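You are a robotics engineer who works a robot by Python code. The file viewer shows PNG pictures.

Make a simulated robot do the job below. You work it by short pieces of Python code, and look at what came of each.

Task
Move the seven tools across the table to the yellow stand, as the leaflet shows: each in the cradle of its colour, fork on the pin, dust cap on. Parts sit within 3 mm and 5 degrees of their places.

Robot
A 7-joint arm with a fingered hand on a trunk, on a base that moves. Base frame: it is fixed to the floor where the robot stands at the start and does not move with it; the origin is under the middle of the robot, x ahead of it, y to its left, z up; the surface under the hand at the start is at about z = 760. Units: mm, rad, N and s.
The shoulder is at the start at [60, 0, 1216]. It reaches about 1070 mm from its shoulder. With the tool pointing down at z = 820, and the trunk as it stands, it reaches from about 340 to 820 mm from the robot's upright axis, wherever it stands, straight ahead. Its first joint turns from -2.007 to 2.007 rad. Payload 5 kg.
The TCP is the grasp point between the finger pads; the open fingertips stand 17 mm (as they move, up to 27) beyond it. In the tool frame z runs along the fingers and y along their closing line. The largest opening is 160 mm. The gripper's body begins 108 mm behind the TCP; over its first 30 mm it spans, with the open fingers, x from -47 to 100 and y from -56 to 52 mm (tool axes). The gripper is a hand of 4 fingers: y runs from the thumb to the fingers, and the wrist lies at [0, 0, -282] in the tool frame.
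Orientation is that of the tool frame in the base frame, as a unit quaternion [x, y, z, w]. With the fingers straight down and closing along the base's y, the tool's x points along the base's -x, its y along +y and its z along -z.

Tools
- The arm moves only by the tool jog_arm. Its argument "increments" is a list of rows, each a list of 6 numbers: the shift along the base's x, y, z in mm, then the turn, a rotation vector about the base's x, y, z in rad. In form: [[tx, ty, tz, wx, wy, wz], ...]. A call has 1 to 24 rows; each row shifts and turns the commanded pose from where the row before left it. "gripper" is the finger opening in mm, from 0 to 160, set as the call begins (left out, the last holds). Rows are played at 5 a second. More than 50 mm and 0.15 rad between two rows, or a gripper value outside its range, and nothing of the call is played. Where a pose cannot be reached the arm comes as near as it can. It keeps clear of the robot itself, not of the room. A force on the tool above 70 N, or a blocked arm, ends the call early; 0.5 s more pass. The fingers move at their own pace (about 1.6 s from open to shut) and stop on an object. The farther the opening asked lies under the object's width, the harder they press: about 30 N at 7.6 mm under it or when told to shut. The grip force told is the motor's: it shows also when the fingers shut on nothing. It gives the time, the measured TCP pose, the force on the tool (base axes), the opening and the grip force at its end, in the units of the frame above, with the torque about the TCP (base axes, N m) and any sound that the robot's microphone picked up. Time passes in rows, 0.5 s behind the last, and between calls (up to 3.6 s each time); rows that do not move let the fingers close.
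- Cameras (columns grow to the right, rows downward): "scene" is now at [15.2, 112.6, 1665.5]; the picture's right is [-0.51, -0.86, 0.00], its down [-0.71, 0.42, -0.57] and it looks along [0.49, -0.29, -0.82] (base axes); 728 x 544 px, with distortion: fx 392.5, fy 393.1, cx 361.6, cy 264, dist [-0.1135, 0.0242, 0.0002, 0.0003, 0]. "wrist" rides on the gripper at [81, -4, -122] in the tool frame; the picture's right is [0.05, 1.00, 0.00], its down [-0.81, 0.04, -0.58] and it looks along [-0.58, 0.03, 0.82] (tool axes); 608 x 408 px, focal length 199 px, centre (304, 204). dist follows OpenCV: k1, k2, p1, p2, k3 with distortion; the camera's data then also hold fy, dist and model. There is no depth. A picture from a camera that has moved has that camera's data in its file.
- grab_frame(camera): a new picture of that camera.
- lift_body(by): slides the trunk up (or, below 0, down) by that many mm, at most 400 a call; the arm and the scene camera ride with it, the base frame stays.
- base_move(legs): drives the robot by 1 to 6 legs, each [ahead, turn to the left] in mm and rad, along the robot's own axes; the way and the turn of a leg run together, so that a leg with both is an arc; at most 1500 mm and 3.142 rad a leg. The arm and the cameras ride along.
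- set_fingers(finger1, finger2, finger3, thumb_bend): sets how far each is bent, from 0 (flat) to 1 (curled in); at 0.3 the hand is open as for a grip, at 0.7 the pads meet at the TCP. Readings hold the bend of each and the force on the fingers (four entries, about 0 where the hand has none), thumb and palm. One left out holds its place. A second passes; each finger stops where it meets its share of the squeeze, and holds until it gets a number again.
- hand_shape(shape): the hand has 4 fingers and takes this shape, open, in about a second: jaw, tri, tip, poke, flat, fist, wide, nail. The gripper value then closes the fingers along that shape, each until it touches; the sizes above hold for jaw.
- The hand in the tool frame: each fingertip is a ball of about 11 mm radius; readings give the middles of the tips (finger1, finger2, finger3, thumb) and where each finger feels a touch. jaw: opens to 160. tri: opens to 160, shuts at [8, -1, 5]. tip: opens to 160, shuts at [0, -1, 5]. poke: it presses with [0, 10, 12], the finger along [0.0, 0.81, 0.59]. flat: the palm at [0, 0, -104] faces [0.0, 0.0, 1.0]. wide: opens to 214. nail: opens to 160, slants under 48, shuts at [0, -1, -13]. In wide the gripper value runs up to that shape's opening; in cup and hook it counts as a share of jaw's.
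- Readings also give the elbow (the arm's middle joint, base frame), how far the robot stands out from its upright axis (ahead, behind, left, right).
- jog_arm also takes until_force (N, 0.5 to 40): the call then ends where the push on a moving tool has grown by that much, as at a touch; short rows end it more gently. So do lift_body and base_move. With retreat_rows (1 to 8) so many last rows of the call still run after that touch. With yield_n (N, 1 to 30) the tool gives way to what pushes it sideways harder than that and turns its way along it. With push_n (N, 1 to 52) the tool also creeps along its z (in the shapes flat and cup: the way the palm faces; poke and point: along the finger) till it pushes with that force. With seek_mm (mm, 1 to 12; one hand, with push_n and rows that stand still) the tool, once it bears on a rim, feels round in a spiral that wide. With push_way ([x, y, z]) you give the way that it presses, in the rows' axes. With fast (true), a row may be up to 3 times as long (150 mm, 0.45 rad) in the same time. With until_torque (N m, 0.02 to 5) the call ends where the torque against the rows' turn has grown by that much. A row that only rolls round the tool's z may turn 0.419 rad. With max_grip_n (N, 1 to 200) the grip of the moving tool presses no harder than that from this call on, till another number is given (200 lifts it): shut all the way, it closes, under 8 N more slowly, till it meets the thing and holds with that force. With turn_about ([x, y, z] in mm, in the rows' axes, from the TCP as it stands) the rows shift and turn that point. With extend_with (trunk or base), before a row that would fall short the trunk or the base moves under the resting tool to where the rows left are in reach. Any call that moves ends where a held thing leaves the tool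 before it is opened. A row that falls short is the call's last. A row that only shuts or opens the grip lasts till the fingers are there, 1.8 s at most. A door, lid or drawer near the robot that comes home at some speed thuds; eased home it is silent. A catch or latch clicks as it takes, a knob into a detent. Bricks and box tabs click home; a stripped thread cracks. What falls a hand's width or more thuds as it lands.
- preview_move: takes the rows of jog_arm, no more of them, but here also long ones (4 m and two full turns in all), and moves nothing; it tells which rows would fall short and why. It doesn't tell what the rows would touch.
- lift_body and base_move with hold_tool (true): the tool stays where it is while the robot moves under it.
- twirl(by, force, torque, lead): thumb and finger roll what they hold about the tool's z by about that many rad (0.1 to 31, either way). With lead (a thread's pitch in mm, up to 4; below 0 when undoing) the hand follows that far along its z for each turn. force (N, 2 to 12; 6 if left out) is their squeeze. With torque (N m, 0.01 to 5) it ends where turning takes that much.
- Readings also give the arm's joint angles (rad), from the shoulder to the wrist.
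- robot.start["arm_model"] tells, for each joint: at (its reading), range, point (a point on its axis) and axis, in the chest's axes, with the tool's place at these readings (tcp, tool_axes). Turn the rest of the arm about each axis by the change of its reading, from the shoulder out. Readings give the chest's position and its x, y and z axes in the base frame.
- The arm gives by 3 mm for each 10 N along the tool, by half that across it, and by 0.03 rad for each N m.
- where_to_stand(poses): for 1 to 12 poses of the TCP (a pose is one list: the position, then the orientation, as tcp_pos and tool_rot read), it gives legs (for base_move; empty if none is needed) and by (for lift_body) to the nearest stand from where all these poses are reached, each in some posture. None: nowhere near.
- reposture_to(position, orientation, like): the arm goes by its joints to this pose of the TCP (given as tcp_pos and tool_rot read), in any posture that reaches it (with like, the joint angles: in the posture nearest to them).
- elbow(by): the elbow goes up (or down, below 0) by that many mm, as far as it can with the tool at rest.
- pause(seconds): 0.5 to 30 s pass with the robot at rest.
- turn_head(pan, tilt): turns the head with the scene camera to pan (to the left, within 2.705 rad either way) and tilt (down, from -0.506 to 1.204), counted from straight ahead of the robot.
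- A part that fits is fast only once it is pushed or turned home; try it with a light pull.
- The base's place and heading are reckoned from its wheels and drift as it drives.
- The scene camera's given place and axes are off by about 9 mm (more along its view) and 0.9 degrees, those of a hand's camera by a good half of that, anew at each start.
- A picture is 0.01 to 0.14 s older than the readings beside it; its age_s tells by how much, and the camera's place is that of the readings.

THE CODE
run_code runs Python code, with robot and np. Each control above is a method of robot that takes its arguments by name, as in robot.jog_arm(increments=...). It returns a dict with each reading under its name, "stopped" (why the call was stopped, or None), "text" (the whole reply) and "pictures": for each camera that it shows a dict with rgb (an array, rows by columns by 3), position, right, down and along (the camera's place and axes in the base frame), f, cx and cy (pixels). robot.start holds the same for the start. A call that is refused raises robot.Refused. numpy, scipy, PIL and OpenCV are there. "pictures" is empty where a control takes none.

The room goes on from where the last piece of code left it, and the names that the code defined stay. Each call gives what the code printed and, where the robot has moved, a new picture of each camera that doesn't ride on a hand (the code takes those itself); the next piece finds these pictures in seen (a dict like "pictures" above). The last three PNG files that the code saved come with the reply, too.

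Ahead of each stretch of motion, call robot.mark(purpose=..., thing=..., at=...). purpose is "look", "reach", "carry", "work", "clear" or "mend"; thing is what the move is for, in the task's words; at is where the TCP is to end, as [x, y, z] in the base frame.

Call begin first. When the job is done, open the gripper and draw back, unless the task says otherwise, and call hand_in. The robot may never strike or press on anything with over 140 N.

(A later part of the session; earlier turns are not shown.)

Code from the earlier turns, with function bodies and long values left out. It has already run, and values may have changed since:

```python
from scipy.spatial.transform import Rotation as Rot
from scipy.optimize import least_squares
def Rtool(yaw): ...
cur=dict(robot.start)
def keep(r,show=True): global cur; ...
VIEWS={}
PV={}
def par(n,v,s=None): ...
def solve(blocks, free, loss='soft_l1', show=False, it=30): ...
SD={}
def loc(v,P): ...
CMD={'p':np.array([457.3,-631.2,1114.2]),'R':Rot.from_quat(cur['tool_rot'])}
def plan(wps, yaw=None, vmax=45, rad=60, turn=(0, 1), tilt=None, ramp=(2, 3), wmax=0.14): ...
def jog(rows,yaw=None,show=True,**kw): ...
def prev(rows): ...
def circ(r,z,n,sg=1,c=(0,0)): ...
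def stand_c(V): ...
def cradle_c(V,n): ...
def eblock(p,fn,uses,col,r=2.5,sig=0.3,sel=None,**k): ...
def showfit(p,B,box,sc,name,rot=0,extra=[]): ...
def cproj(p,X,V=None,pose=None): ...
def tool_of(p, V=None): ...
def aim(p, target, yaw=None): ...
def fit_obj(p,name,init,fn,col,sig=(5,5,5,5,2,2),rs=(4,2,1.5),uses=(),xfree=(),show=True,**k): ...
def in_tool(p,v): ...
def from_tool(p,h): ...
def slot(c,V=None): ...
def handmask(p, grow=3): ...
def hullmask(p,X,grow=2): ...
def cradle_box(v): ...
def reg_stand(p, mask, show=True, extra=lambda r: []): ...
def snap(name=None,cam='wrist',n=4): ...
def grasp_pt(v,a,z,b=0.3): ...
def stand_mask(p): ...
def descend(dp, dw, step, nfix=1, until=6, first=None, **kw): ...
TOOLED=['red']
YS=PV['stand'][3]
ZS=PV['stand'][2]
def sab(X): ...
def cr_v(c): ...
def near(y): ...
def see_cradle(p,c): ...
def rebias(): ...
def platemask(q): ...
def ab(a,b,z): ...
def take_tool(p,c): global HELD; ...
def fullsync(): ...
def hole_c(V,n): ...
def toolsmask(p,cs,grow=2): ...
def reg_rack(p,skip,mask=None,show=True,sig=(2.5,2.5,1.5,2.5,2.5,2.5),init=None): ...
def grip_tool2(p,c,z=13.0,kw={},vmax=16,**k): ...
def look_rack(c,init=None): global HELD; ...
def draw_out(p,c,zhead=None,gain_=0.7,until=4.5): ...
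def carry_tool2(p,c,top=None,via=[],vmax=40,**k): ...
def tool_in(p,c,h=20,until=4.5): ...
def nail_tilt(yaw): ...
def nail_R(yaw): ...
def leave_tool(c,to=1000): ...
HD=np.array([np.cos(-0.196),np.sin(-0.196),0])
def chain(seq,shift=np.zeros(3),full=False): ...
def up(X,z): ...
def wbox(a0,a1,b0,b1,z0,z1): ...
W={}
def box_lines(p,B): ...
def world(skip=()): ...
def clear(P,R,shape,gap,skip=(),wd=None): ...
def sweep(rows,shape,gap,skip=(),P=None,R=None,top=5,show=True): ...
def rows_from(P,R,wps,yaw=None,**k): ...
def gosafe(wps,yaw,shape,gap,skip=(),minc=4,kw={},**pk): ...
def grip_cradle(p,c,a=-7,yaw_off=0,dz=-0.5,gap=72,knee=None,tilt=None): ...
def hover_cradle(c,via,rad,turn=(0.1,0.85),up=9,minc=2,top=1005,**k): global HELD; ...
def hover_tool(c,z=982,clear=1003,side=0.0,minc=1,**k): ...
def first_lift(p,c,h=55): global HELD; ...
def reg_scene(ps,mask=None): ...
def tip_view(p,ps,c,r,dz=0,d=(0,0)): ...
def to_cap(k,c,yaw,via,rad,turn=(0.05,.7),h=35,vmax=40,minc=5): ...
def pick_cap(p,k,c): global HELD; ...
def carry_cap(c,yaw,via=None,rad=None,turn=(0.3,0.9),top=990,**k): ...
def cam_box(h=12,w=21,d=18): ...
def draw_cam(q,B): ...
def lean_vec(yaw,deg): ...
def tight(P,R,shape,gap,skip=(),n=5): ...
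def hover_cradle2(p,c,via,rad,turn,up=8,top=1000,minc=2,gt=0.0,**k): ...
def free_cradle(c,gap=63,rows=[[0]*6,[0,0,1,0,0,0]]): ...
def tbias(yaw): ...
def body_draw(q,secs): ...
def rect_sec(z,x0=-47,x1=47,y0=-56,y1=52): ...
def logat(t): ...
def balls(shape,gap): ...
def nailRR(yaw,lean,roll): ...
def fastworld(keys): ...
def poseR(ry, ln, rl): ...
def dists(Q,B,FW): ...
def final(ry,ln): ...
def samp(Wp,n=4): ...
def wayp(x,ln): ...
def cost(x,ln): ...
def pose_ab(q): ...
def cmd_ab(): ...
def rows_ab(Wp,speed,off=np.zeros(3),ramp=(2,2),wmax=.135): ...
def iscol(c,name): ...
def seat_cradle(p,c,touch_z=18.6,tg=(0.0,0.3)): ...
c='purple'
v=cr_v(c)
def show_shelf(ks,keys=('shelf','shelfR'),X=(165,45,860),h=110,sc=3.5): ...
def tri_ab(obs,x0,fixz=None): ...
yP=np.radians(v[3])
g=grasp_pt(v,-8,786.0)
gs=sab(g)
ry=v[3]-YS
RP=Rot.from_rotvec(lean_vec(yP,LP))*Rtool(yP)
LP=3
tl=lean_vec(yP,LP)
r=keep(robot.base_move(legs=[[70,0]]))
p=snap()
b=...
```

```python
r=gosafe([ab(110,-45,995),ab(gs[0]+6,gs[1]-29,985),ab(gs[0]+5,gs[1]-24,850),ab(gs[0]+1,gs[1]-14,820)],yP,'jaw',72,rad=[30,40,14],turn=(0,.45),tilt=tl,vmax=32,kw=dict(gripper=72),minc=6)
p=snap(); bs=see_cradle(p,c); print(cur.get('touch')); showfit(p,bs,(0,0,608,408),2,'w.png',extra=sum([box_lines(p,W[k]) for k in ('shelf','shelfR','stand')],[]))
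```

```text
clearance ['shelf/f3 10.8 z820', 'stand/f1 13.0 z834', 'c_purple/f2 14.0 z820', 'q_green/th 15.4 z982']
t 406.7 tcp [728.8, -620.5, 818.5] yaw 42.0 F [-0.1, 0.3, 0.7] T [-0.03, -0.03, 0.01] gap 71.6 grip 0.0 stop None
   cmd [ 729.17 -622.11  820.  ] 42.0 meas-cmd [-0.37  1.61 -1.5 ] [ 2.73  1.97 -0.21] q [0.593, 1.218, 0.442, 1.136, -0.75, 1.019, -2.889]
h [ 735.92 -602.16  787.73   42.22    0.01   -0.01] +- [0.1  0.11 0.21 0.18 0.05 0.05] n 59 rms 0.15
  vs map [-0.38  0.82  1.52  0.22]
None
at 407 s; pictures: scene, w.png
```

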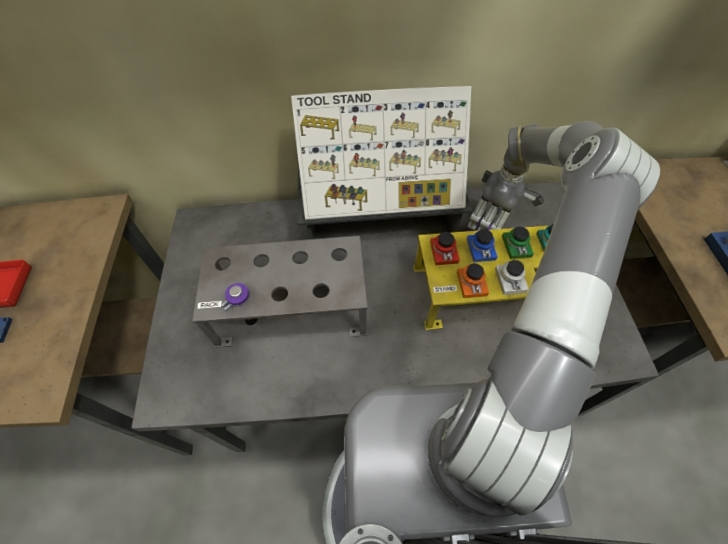

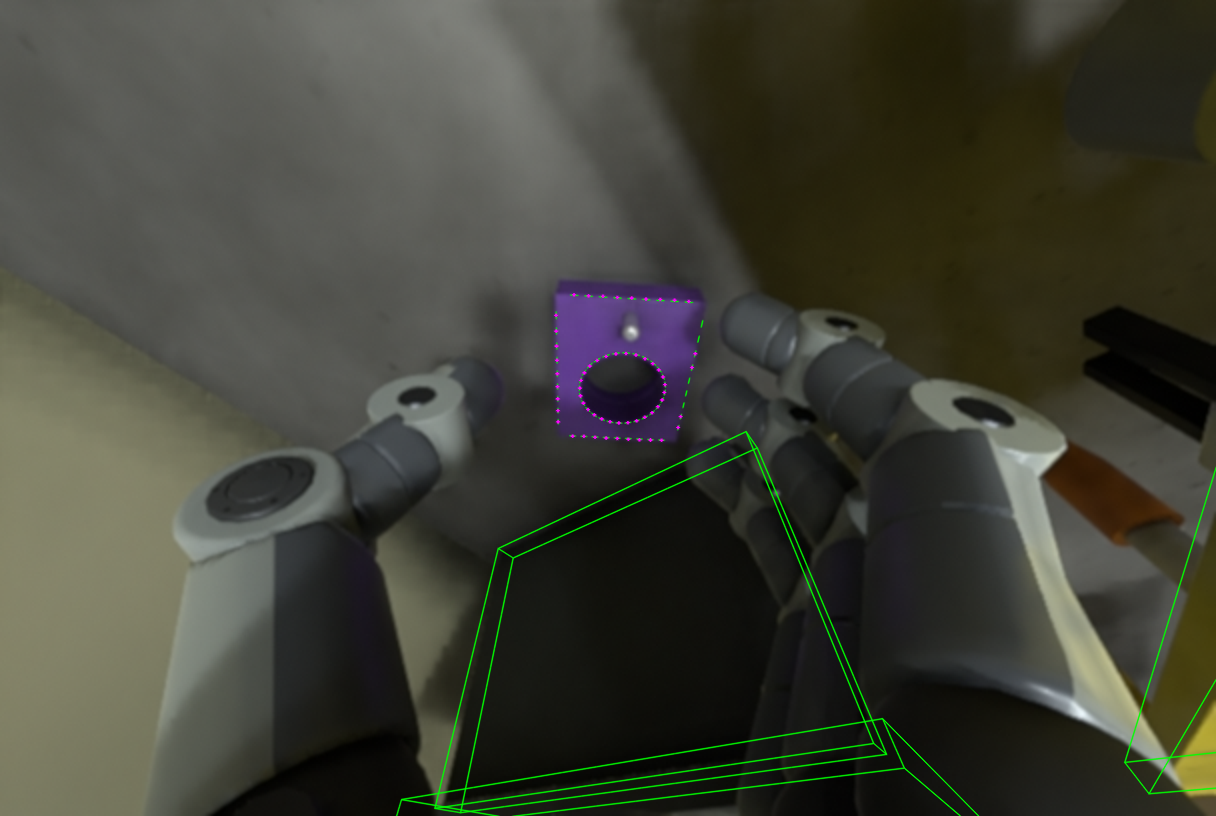

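```python
v=PV['h'].copy(); g=grasp_pt(v,-8,v[2]-0.3); T=aim(p,g); xt=CMD['R'].as_matrix()[:,0]*[1,1,0]
rows,_=plan([T+xt*6+[0,0,17],T],near(np.radians(v[3])),vmax=6.5,rad=8,tilt=tl,ramp=(1,2)); sweep(rows,'jaw',70,skip=('c_purple',)); t=prev(rows); assert 'every row' in t,t
r=jog(rows,until_force=4); assert not r['stopped']
r=jog([[0]*6],gripper=48); print('  touch',r.get('touch'),r['finger forces'],r['mean force'])
p=snap(); b=fit_obj(p,'h',v,cradle_c,c); HELD=in_tool(p,PV['h']); print('  held',HELD[0]); showfit(p,[b],(120,60,500,300),3.5,'s.png')
```

```text
clearance ['shelf/f3 8.1 z797', 'shelfR/f3 12.9 z787', 'stand/f1 14.8 z817', 'leaf0/f3 27.8 z803', 'leaf1/body 36.3 z792']
t 408.9 tcp [730.7, -607.0, 786.0] yaw 42.0 F [-0.3, 0.4, 0.2] T [-0.01, -0.03, 0.01] gap 71.6 grip 0.0 stop None
   cmd [ 730.15 -609.02  787.48] 42.2 meas-cmd [ 0.55  2.02 -1.48] [ 2.87  2.11 -4.04] q [0.574, 1.265, 0.431, 1.134, -0.752, 0.965, -2.847]
t 410.2 tcp [730.9, -607.1, 785.6] yaw 42.0 F [-0.4, 0.1, -0.2] T [0.01, -0.02, 0.02] gap 53.4 grip 22.9 stop None
   cmd [ 730.15 -609.02  787.48] 42.2 meas-cmd [ 0.75  1.92 -1.88] [ 5.46  0.96 -4.01] q [0.574, 1.267, 0.431, 1.133, -0.752, 0.965, -2.847]
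  touch [[29.8, 28.7, 5.5], [0.4, 29.1, 5.6], [-30.0, 29.4, 5.5], [-0.4, -29.4, 3.7]] [8.3, 8.2, 8.0, 0.0, 24.6, 0.1] [0.35, 0.07, -0.33]
h [ 734.81 -602.05  786.47   42.1    -0.24   -0.78] +- [0.11 0.1  0.18 0.17 0.35 0.26] n 54 rms 0.17
  held [-8.27  0.19  0.14]
at 410 s; pictures: scene, s.png
```

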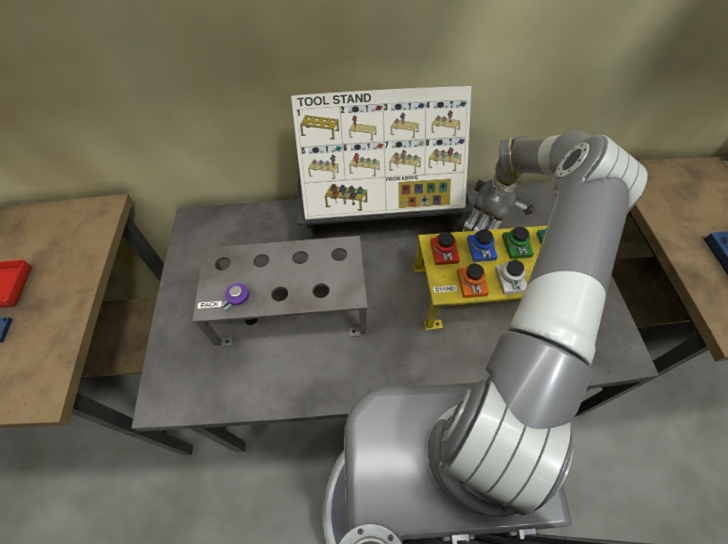

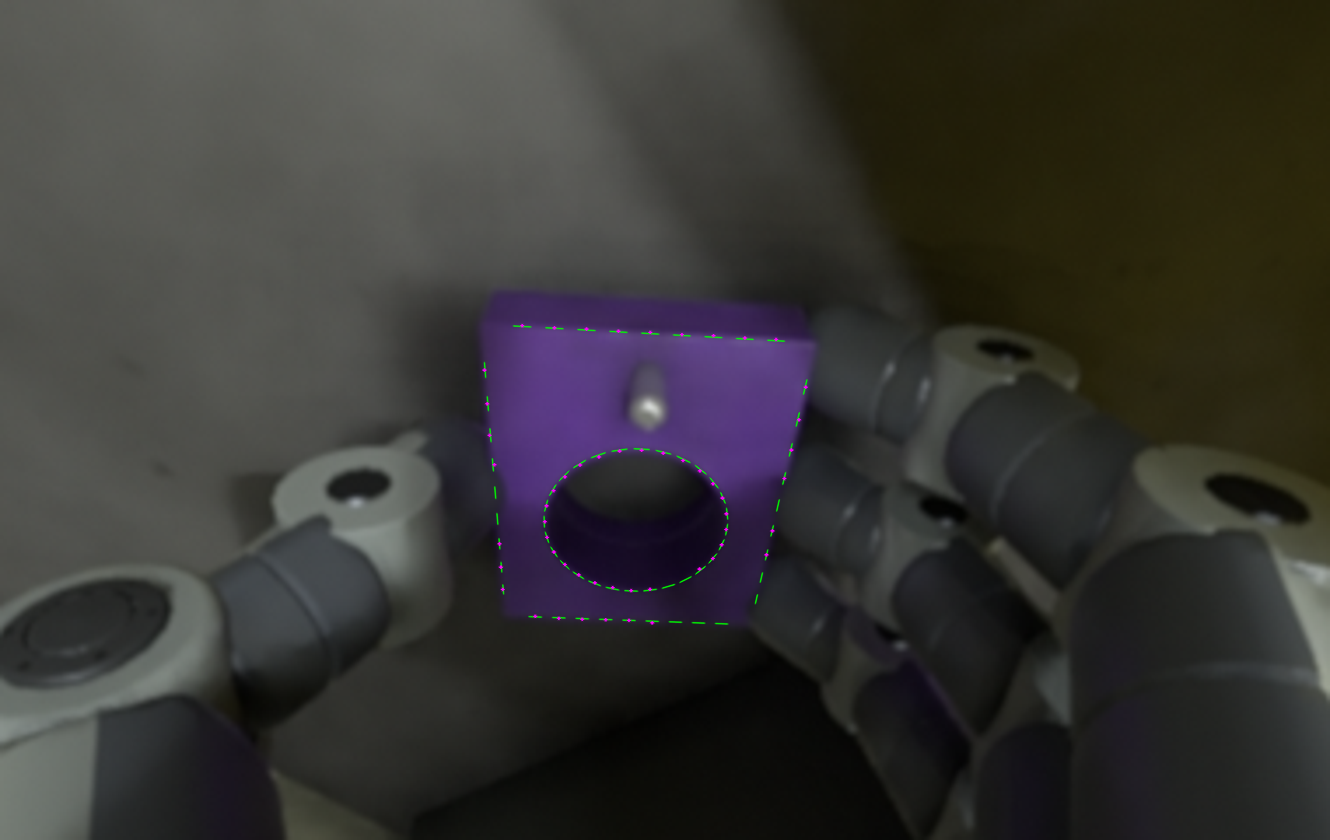

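```python
PV['h'][4:]=0
p,bs=hover_cradle2(p,c,[CMD['p']+[0,0,9],ab(gs[0]+3,gs[1]-25,828),ab(gs[0]+5,gs[1]-33,1003)],[6,18,50],(.3,.88),top=998,up=8,vmax=36,minc=3)
```

```text
clearance ['shelf/f3 7.4 z798', 'u_white/f2 7.7 z935', 'q_white/f2 9.0 z935', 'stand/f1 14.2 z837']
t 414.0 tcp [471.7, -636.9, 935.5] yaw -7.8 F [-0.2, 0.0, 0.9] T [0.02, -0.01, -0.01] gap 53.0 grip 19.6 stop None
   cmd [ 472.24 -638.06  935.23] -8.0 meas-cmd [-0.54  1.16  0.27] [6.04 3.79 3.94] q [0.915, 0.593, 0.318, 1.988, -0.436, 0.654, -2.227]
  touch [[30.1, 29.0, 5.9], [-0.3, 29.5, 6.0], [-30.4, 29.1, 6.7], [-0.6, -28.7, 4.0]]
view [ 0.8  -0.27 -0.59  0.75  1.19 -0.79] +- [0.1  0.43 0.5  2.26 1.95 0.77] n 29 rms 0.10
h [ 480.32 -638.1   936.08   -7.63   -0.8    -0.16] +- [0.14 0.06 0.18 0.16 0.38 0.21] n 57 rms 0.30
  held [-8.21 -0.22  0.12] plug-slot [ 1.28 -0.65 12.87] yaw 0.5097991209126072
at 414 s; pictures: scene, s.png
```

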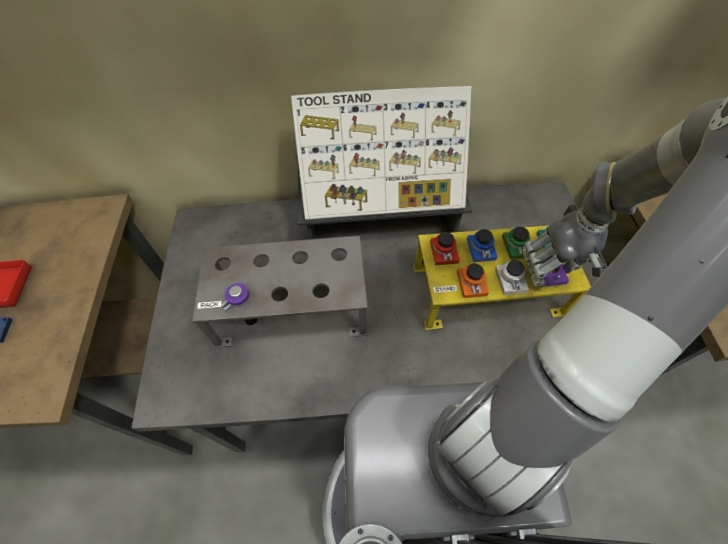

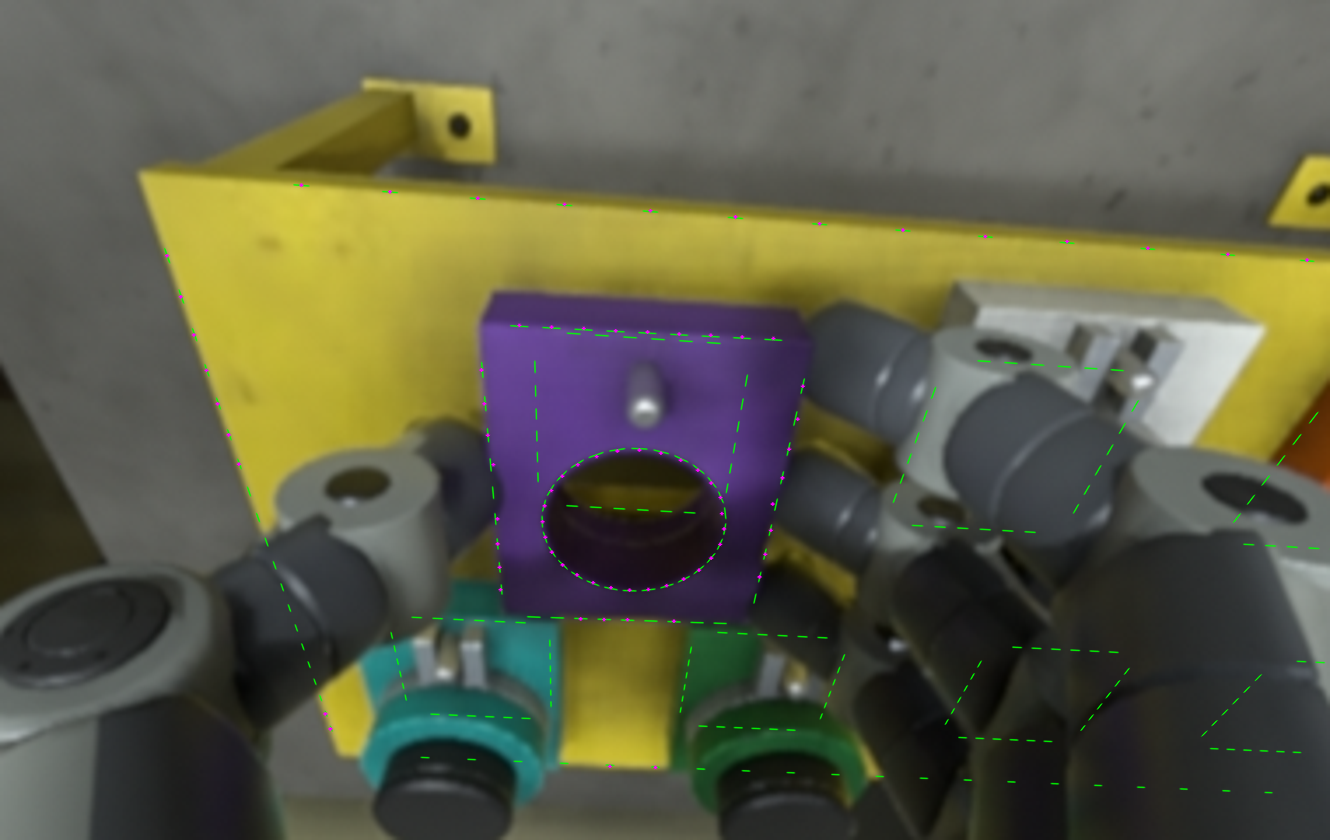

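```python
def toolhulls(p):
    m=np.zeros(p['rgb'].shape[:2],bool)
    for c_ in TOOLED:
        k=PV['k_'+c_]; m|=hullmask(p,loc(k,np.concatenate([circ(28,0,16)[:,0],circ(26,21,16)[:,0],circ(19,36,12)[:,0]])),2)|hullmask(p,loc(k,[[x,y,z] for x in(-43,-25) for y in(-10,10) for z in(0,14)]),2)
    return m
def look_cradle(c):
    global HELD
    p=snap(n=8); v=from_tool(p,HELD); own=hullmask(p,cradle_box(v)); m2=handmask(p)|own|toolhulls(p)
    ex=lambda r:[b for b in [eblock(p,lambda V,c_=c_:cradle_c(V,'k_'+c_),[],c_,min(r,2),mask=m2,sig=.6,minc=6) for c_ in ('teal','green','white','blue','orange')] if len(b[0].uv)>1]
    bs=reg_stand(p,stand_mask(p)|own,extra=ex)
    bs.append(fit_obj(p,'h',from_tool(p,HELD),cradle_c,c,minc=3.5,rs=(5,2.5,1.5,1.2))); HELD=in_tool(p,PV['h'])
    print('  held',HELD[0],'plug-slot',loc(PV['h'],[0,0,-22])-slot(c),'yaw',PV['h'][3]-YS,[len(f.uv) for f,u in bs])
    return p,bs
p,bs=look_cradle(c); showfit(p,bs,(120,60,500,300),3.5,'s.png')
```

```text
view [ 0.77 -0.18 -0.37  1.4   1.6  -0.46] +- [0.07 0.23 0.15 1.75 1.46 0.71] n 29 rms 0.11
h [ 480.28 -638.02  936.28   -7.7    -0.92   -0.05] +- [0.14 0.05 0.18 0.16 0.37 0.21] n 59 rms 0.33
  held [-8.2  -0.23  0.14] plug-slot [ 1.19 -0.62 13.07] yaw 0.4452265597735954 [29, 6, 2, 6, 7, 59]
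at 414 s; pictures: s.png
```

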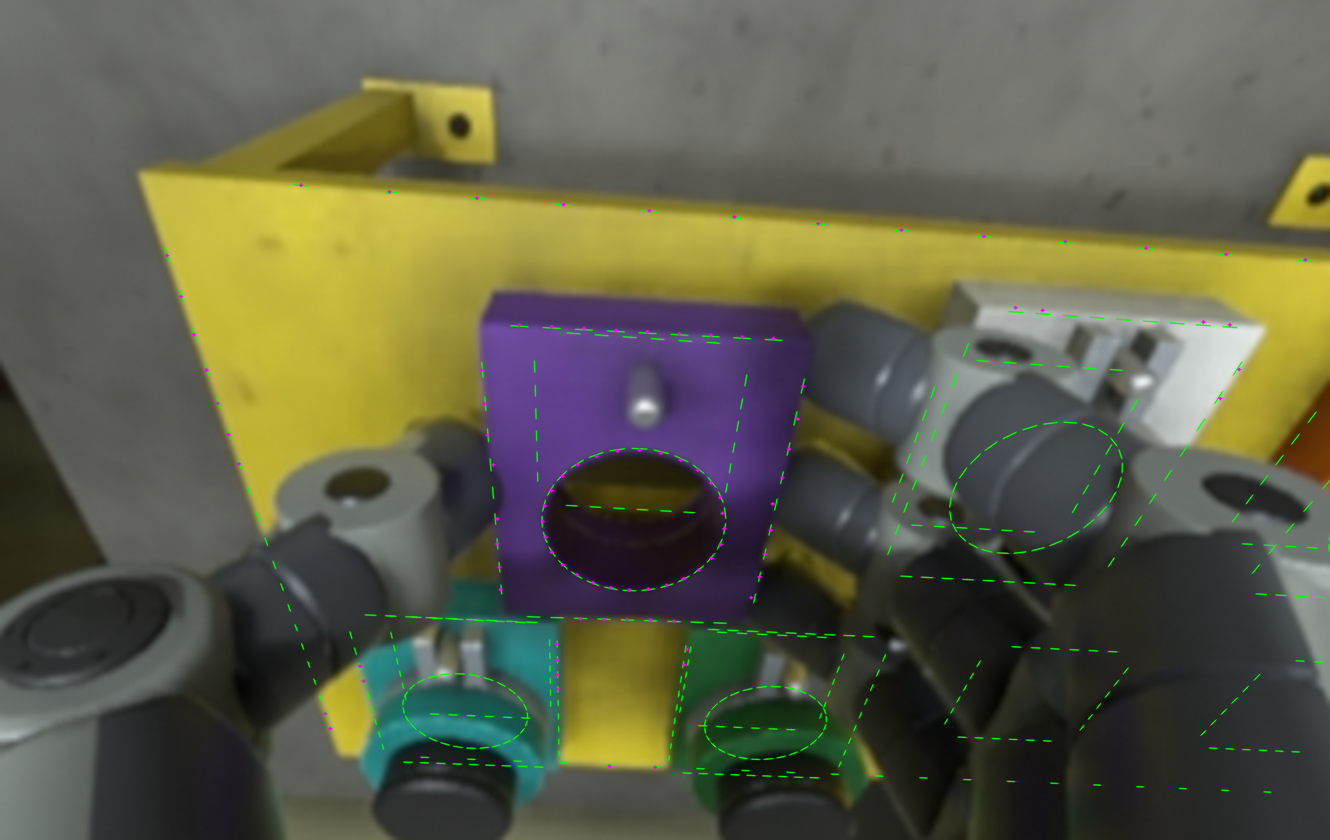

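```python
v=PV['h']; d=slot(c)+[0.5,0.15,0]-loc(v,[0,0,-22])
r=descend(np.array([d[0],d[1],-7.6]),np.radians([0.4,0,YS-v[3]]),2.5,1,until=5,first=1.5); assert not r['stopped']
p,bs=look_cradle(c)
```

```text
t 415.2 tcp [470.8, -635.4, 927.9] yaw -8.3 F [-0.2, 1.0, 0.7] T [0.02, 0.01, -0.03] gap 52.6 grip 18.5 stop None
   cmd [ 471.55 -637.29  927.63] -8.5 meas-cmd [-0.75  1.89  0.27] [3.27 3.47 3.84] q [0.915, 0.611, 0.316, 1.988, -0.431, 0.641, -2.217]
view [ 0.19  0.35  0.13  2.15 -0.14 -1.59] +- [0.07 0.22 0.13 1.65 1.37 0.72] n 28 rms 0.10
h [ 479.96 -637.35  927.89   -8.15    0.03   -0.23] +- [0.14 0.05 0.18 0.16 0.32 0.19] n 63 rms 0.30
  held [-8.28 -0.43  0.45] plug-slot [0.94 0.41 4.67] yaw -0.001967278417332352 [28, 9, 4, 6, 6, 63]
at 415 s; pictures: scene
```

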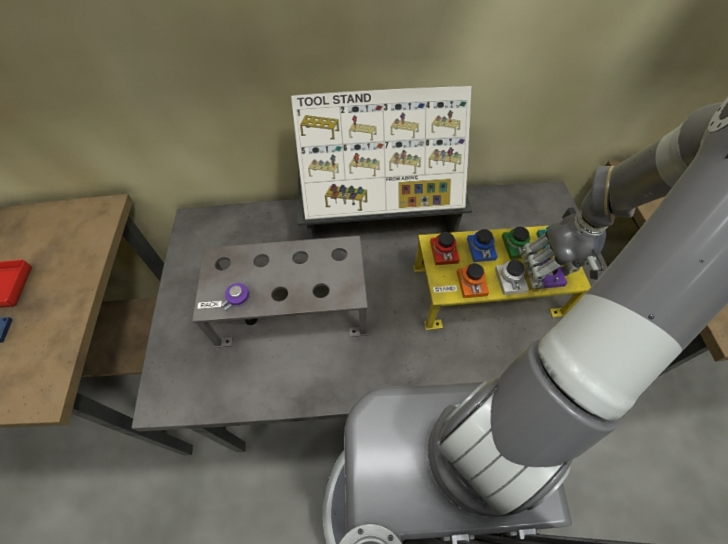

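```python
t,R=tool_of(p); dz=t[2]-ZS-19.4; k=(dz-1.2)/6
r=jog([[-0.95,-0.25,-.2,0,0,0],[0,0,-1,0,0,0],[0,0,-2.2*k,0,0,0],[0,0,-2.4*k,0,0,0],[0,0,-1.4*k,0,0,0]],until_force=5); print(r['finger forces'])
if r['stopped']: rebias()
p,bs=look_cradle(c); print('height',PV['h'][2]-ZS); showfit(p,bs,(120,60,500,300),3.5,'s.png')
```

```text
t 416.6 tcp [471.1, -635.5, 925.3] yaw -8.2 F [0.7, -0.6, -1.0] T [0.02, -0.02, -0.02] gap 52.6 grip 18.2 stop stopped in row 4: the force on the tool changed by as much as was asked; the commanded pose now lies on the row's line, as far along as the tool got
t: 416.6
tcp_pos: [471.1, -635.5, 925.3]
tool_rot: [0.071, 0.997, 0.005, 0.025]
force: [0.7, -0.6, -1.0]
ft_torque: [0.02, -0.02, -0.02]
finger_gap: 52.6
grip_force: 18.2
shape: jaw
bend: [0.57, 0.57, 0.57, 0.57]
finger forces: [5.9, 6.0, 6.1, 0.1, 18.3, 0.0]
fingertips: [[29.9, 36.6, 6.3], [-0.7, 37.3, 6.2], [-30.8, 36.9, 6.4], [0.6, -39.0, 4.0]]
touch: [[29.3, 28.1, 6.0], [0.5, 28.3, 6.4], [-30.0, 28.1, 5.9], [0.2, -30.0, 4.3]]
joint angles: [0.916, 0.616, 0.316, 1.988, -0.431, 0.635, -2.217]
elbow: [255.0, -490.5, 1514.3]
joints allow a turn about the tool's z of: [6.283, -1.222]
trunk travel left (down, up): [-828.0, 162.0]
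robot x, y, heading: [71.2, -260.3, -0.196]
stands out: [514.0, 302.0, 345.0, 383.0]
chest position: [72.7, -256.4, 1218.7]
chest axes: [[0.9805, -0.1965, -0.0001], [0.1965, 0.9805, 0.0001], [0.0, -0.0001, 1.0]]
head pan, tilt: [-0.028, 1.0]
stopped in row 4: the force on the tool changed by as much as was asked; the commanded pose now lies on the row's line, as far along as the tool got
   cmd [ 470.6  -637.54  920.3 ] -8.5 meas-cmd [0.5  2.04 5.  ] [7.06 1.17 5.94] q [0.916, 0.616, 0.316, 1.988, -0.431, 0.635, -2.217]
[5.9, 6.0, 6.1, 0.1, 18.3, 0.0]
view [ 0.34  0.1  -0.13  1.4  -0.52  1.35] +- [0.07 0.21 0.13 1.59 1.34 0.72] n 29 rms 0.11
h [ 479.19 -637.35  925.49   -8.15    0.15   -0.21] +- [0.14 0.05 0.18 0.16 0.32 0.19] n 62 rms 0.31
  held [-8.23 -0.66  0.36] plug-slot [0.16 0.47 2.27] yaw -0.00979404650597182 [29, 10, 4, 5, 6, 62]
height 24.269668801779517
at 417 s; pictures: scene, s.png
```

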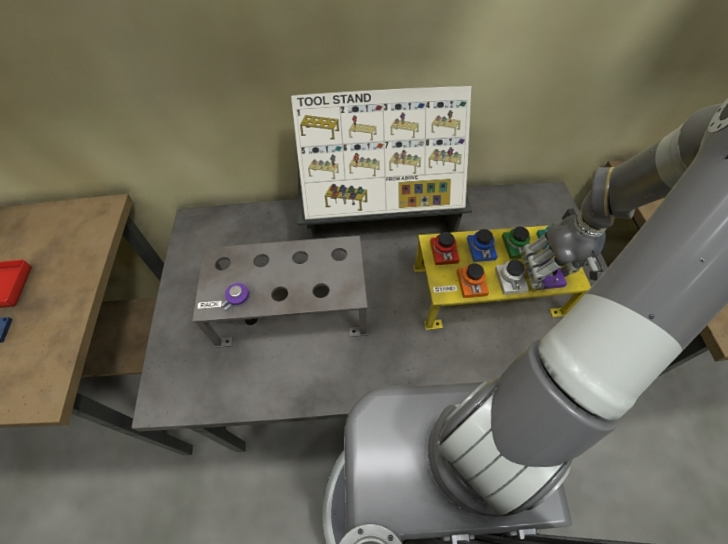

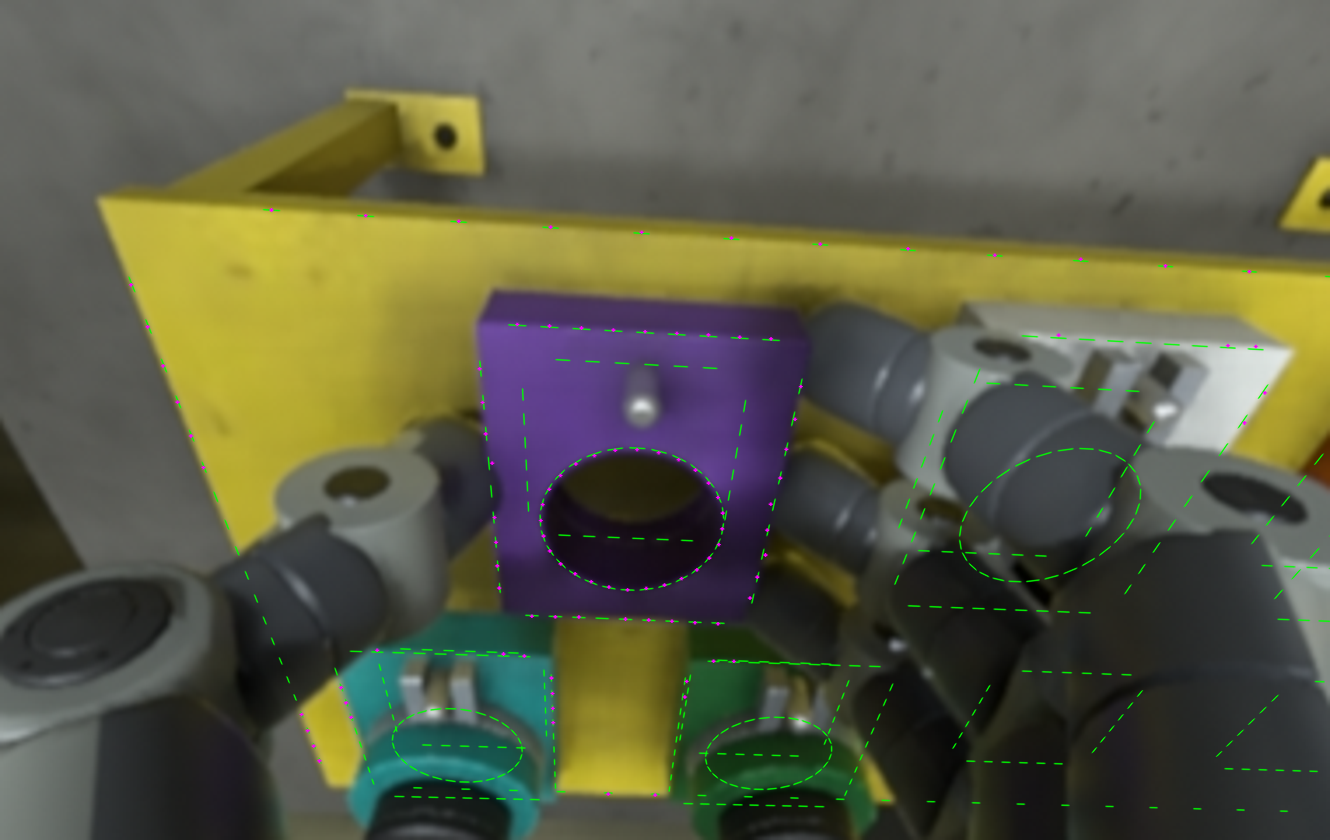

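```python
t,R=tool_of(p); dz=t[2]-ZS-19.4; k=(dz-.6)/5
r=jog([[-0.2,-0.4,-.6,0,0,0],[0,0,-1.7*k,0,0,0],[0,0,-2.1*k,0,0,0],[0,0,-1.2*k,0,0,0]],until_force=6,show=False); print(r['tcp_pos'],r['force'],r['finger forces'],r['stopped'])
rebias()
p,bs=look_cradle(c); print('height',PV['h'][2]-ZS); showfit(p,bs,(120,60,500,300),3.5,'s.png')
```

```text
[470.2, -635.6, 919.1] [0.4, -0.1, -0.3] [6.0, 6.1, 6.1, 0.0, 18.1, 0.1] None
view [ 1.34  1.21 -0.2   1.52 -0.03  0.26] +- [0.07 0.22 0.14 1.59 1.35 0.73] n 29 rms 0.10
h [ 478.55 -637.74  921.3    -8.08    0.31   -0.14] +- [0.14 0.05 0.18 0.16 0.33 0.2 ] n 61 rms 0.31
  held [-8.19 -0.63  0.34] plug-slot [-0.51  0.13 -1.92] yaw 0.061926466653719814 [29, 10, 4, 2, 6, 61]
height 20.07859705717476
at 418 s; pictures: scene, s.png
```

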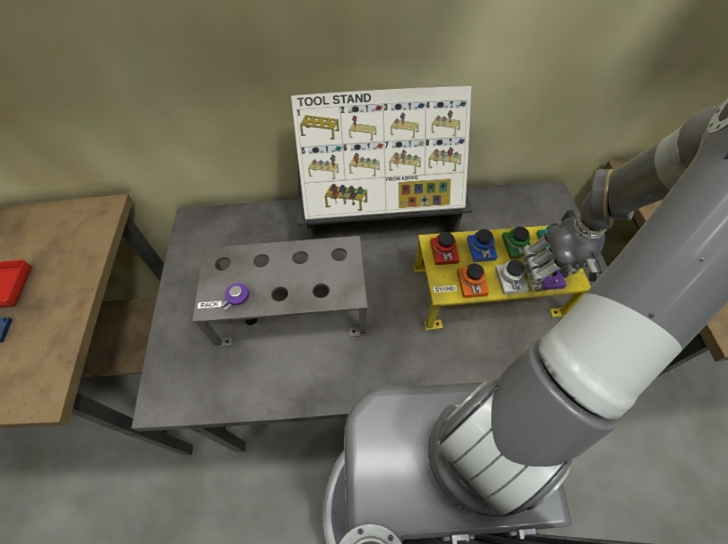

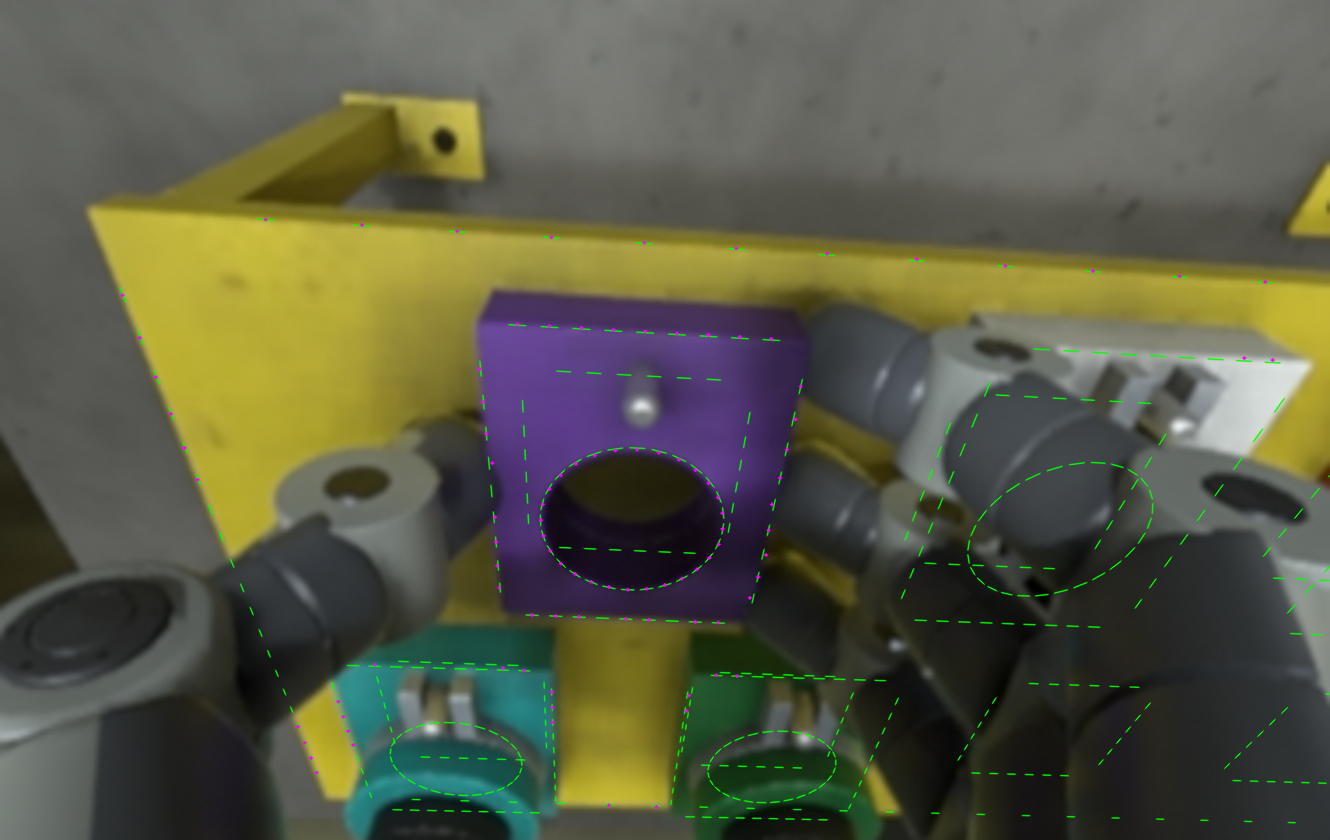

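```python
p,bs=free_cradle(c,gap=60.5,rows=[[-.1,-.7,1.5,0,0,0],[0,0,1.5,0,0,0]]); t,R=tool_of(p); print(sab(t)-sab(PV['k_purple']),cur['fingertips'],cur.get('touch'))
assert max(cur['finger forces'])<2.5
p,bs=hover_tool(c,minc=-1.5); showfit(p,bs,(100,0,560,280),3,'w.png')
```

```text
t 418.6 tcp [469.9, -637.4, 924.3] yaw -8.3 F [-0.1, 0.1, -1.0] T [0.02, 0.01, -0.02] gap 59.3 grip 0.2 stop None
   cmd [ 469.8 -636.3  922.9] -8.5 meas-cmd [ 0.1 -1.1  1.4] [5.26 3.32 3.89] q [0.918, 0.618, 0.314, 1.988, -0.433, 0.632, -2.217]
   [0.0, 0.0, 0.0, 0.0, 0.0, 0.1]
view [0.59 0.93 0.23 0.18 0.17 1.62] +- [0.11 0.44 0.46 2.18 1.78 0.82] n 29 rms 0.08
k_purple [ 479.1  -638.27  917.17   -8.07   -0.11   -0.3 ] +- [0.12 0.05 0.17 0.15 0.23 0.17] n 63 rms 0.19
  seated [-0.01 -0.51 15.95] 0.07064587018474455
[-8.84  0.31  6.66] [[29.8, 39.8, 6.1], [0.6, 40.4, 5.7], [-30.4, 40.6, 6.9], [0.5, -42.3, 4.2]] None
  clearance ['u_white/f2 4.9 z933', 'k_purple/f1 6.0 z933', 'q_white/f2 6.2 z933', 'k_white/f1 13.3 z933', 'stand/f1 14.9 z933']
t 423.4 tcp [582.5, 80.6, 984.4] yaw -56.7 F [0.8, -0.4, -0.8] T [0.0, 0.05, 0.03] gap 59.9 grip 0.0 stop None
   cmd [580.69  81.26 982.  ] -56.9 meas-cmd [ 1.81 -0.66  2.4 ] [ 0.   -0.    2.56] q [-0.56, 0.661, 0.391, 1.709, -0.576, 0.972, 0.054]
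view [ 1.55  0.16  0.26  0.22 -0.22  2.17] +- [0.17 0.14 0.21 0.99 1.66 0.72] n 135 rms 0.19
h [582.15  81.79 924.14 -56.9    0.     0.01] +- [0.09 0.13 0.3  0.11 0.05 0.05] n 85 rms 0.36 dots [6]
  vs map [-0.22 -0.56 -0.8  -0.03]
at 423 s; pictures: scene, s.png, w.png
```

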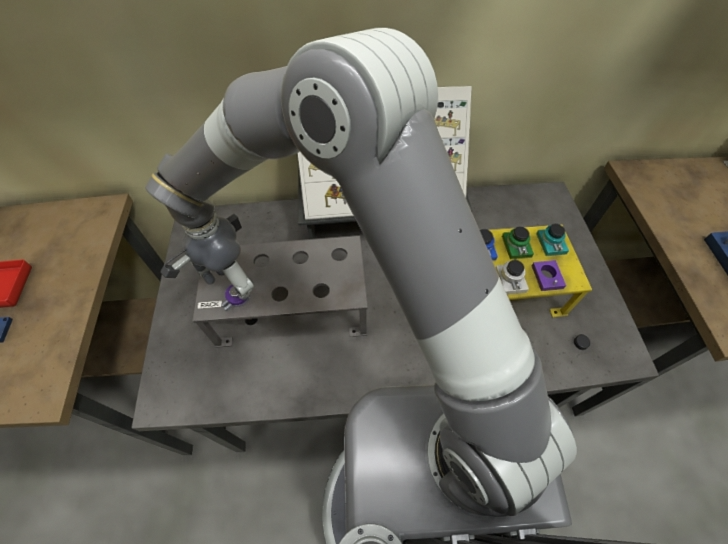

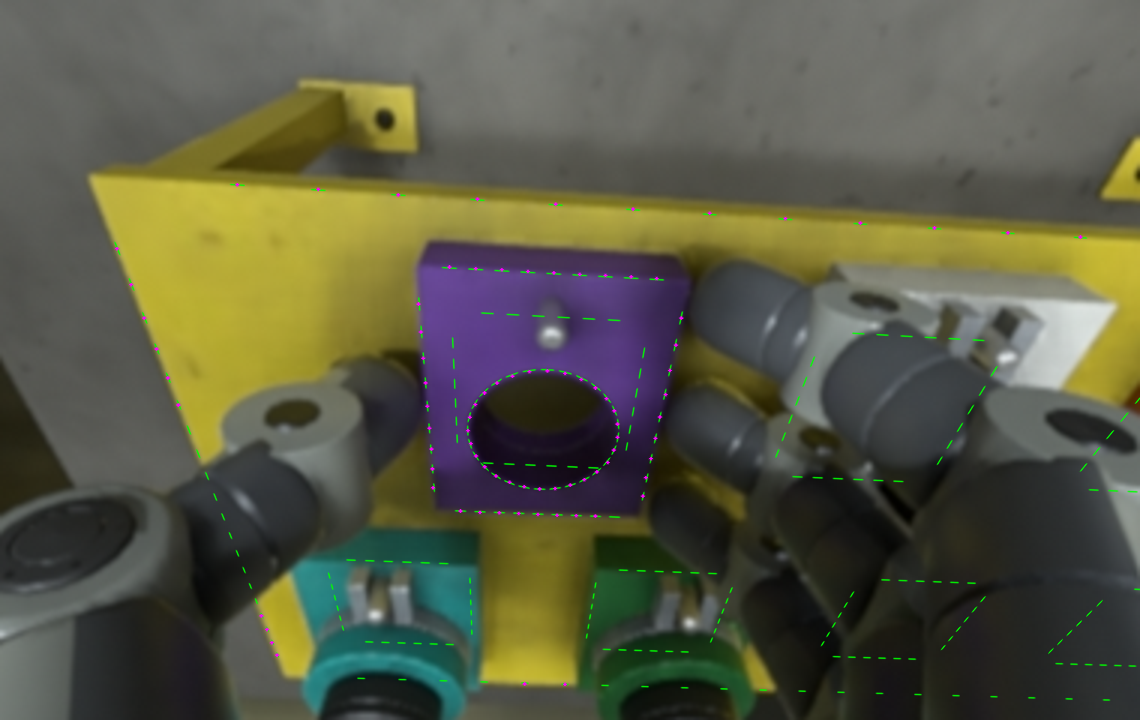

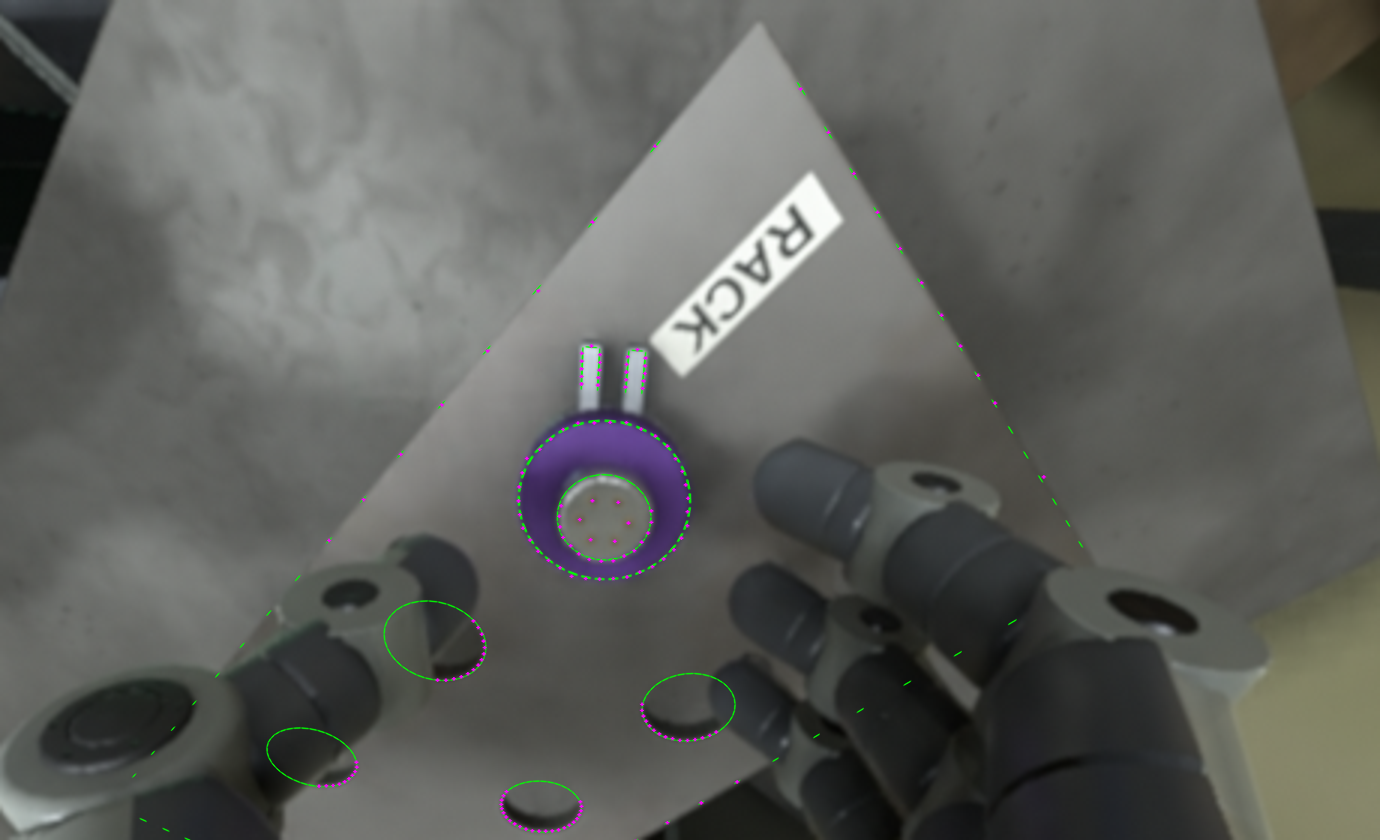

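```python
TBIAS=tbias(-57); PV['hole7'][:2]=[582.3,82.2]
p,HELD,bs=grip_tool2(p,c,kw=dict(gripper=66)); showfit(p,bs,(220,110,400,250),5,'g.png')
p,bs=first_lift(p,c,h=62)
```

```text
t 424.8 tcp [576.8, 81.5, 935.5] yaw -56.8 F [-0.3, 0.2, -0.2] T [0.0, 0.02, 0.01] gap 65.1 grip 0.1 stop None
   cmd [575.98  80.82 935.55] -56.9 meas-cmd [ 0.82  0.68 -0.05] [2.71 0.81 1.37] q [-0.585, 0.733, 0.363, 1.731, -0.581, 0.862, 0.122]
t 426.1 tcp [576.4, 81.0, 935.7] yaw -56.8 F [-0.7, 0.0, -0.1] T [0.05, -0.01, -0.02] gap 41.5 grip 30.1 stop None
   cmd [575.98  80.82 935.55] -56.9 meas-cmd [0.42 0.18 0.15] [2.71 0.81 1.37] q [-0.583, 0.731, 0.363, 1.733, -0.581, 0.86, 0.122]
  touch [[23.3, 17.9, 3.0], [-0.2, 31.6, 6.0], [-22.6, 16.4, 3.3], [0.9, -19.6, 3.3]] [4.5, 16.6, 2.7, 0.0, 24.7, 0.0] [-0.48, -0.32, -0.06]
view [ 1.28  0.73  1.54 -0.04  0.63  1.32] +- [0.1  0.1  0.14 0.78 1.36 0.63] n 141 rms 0.25
h [583.42  83.27 926.26 -57.14  -1.67   2.54] +- [0.15 0.16 0.21 0.16 0.25 0.29] n 67 rms 0.36 dots [6]
  held [-0.19  5.39  9.61] moved [1.27 1.49 1.73]
  fix [-1.38 -1.31  5.79] [ 1.43 -1.61  0.  ]
t 427.8 tcp [576.4, 78.3, 996.9] yaw -56.7 F [-0.7, -0.4, -2.9] T [-0.02, 0.03, -0.02] gap 40.5 grip 29.7 stop None
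   cmd [574.6   79.5  997.35] -56.9 meas-cmd [ 1.8  -1.2  -0.45] [ 3.44 -3.34  3.14] q [-0.532, 0.606, 0.421, 1.77, -0.572, 0.923, 0.087]
  touch [[22.8, 17.0, 4.3], [0.4, 31.0, 6.1], [-22.9, 16.3, 2.5], [0.6, -20.3, 3.0]] [4.7, 16.9, 2.9, 0.0, 23.5, 0.0]
view [ 1.13 -0.83  0.87 -1.04 -0.41  2.17] +- [0.21 0.26 0.36 1.59 2.17 0.85] n 98 rms 0.24
h [581.84  81.99 987.92 -57.    -0.05   1.09] +- [0.15 0.15 0.21 0.16 0.23 0.24] n 71 rms 0.39 dots [6]
  held [-0.27  5.05 10.34] axis - hole [(0, array([-0.5, -0.2])), (95, array([-1.9, -0.9])), (126.5, array([-2.3, -1.2]))]
at 428 s; pictures: scene, g.png, w.png
```

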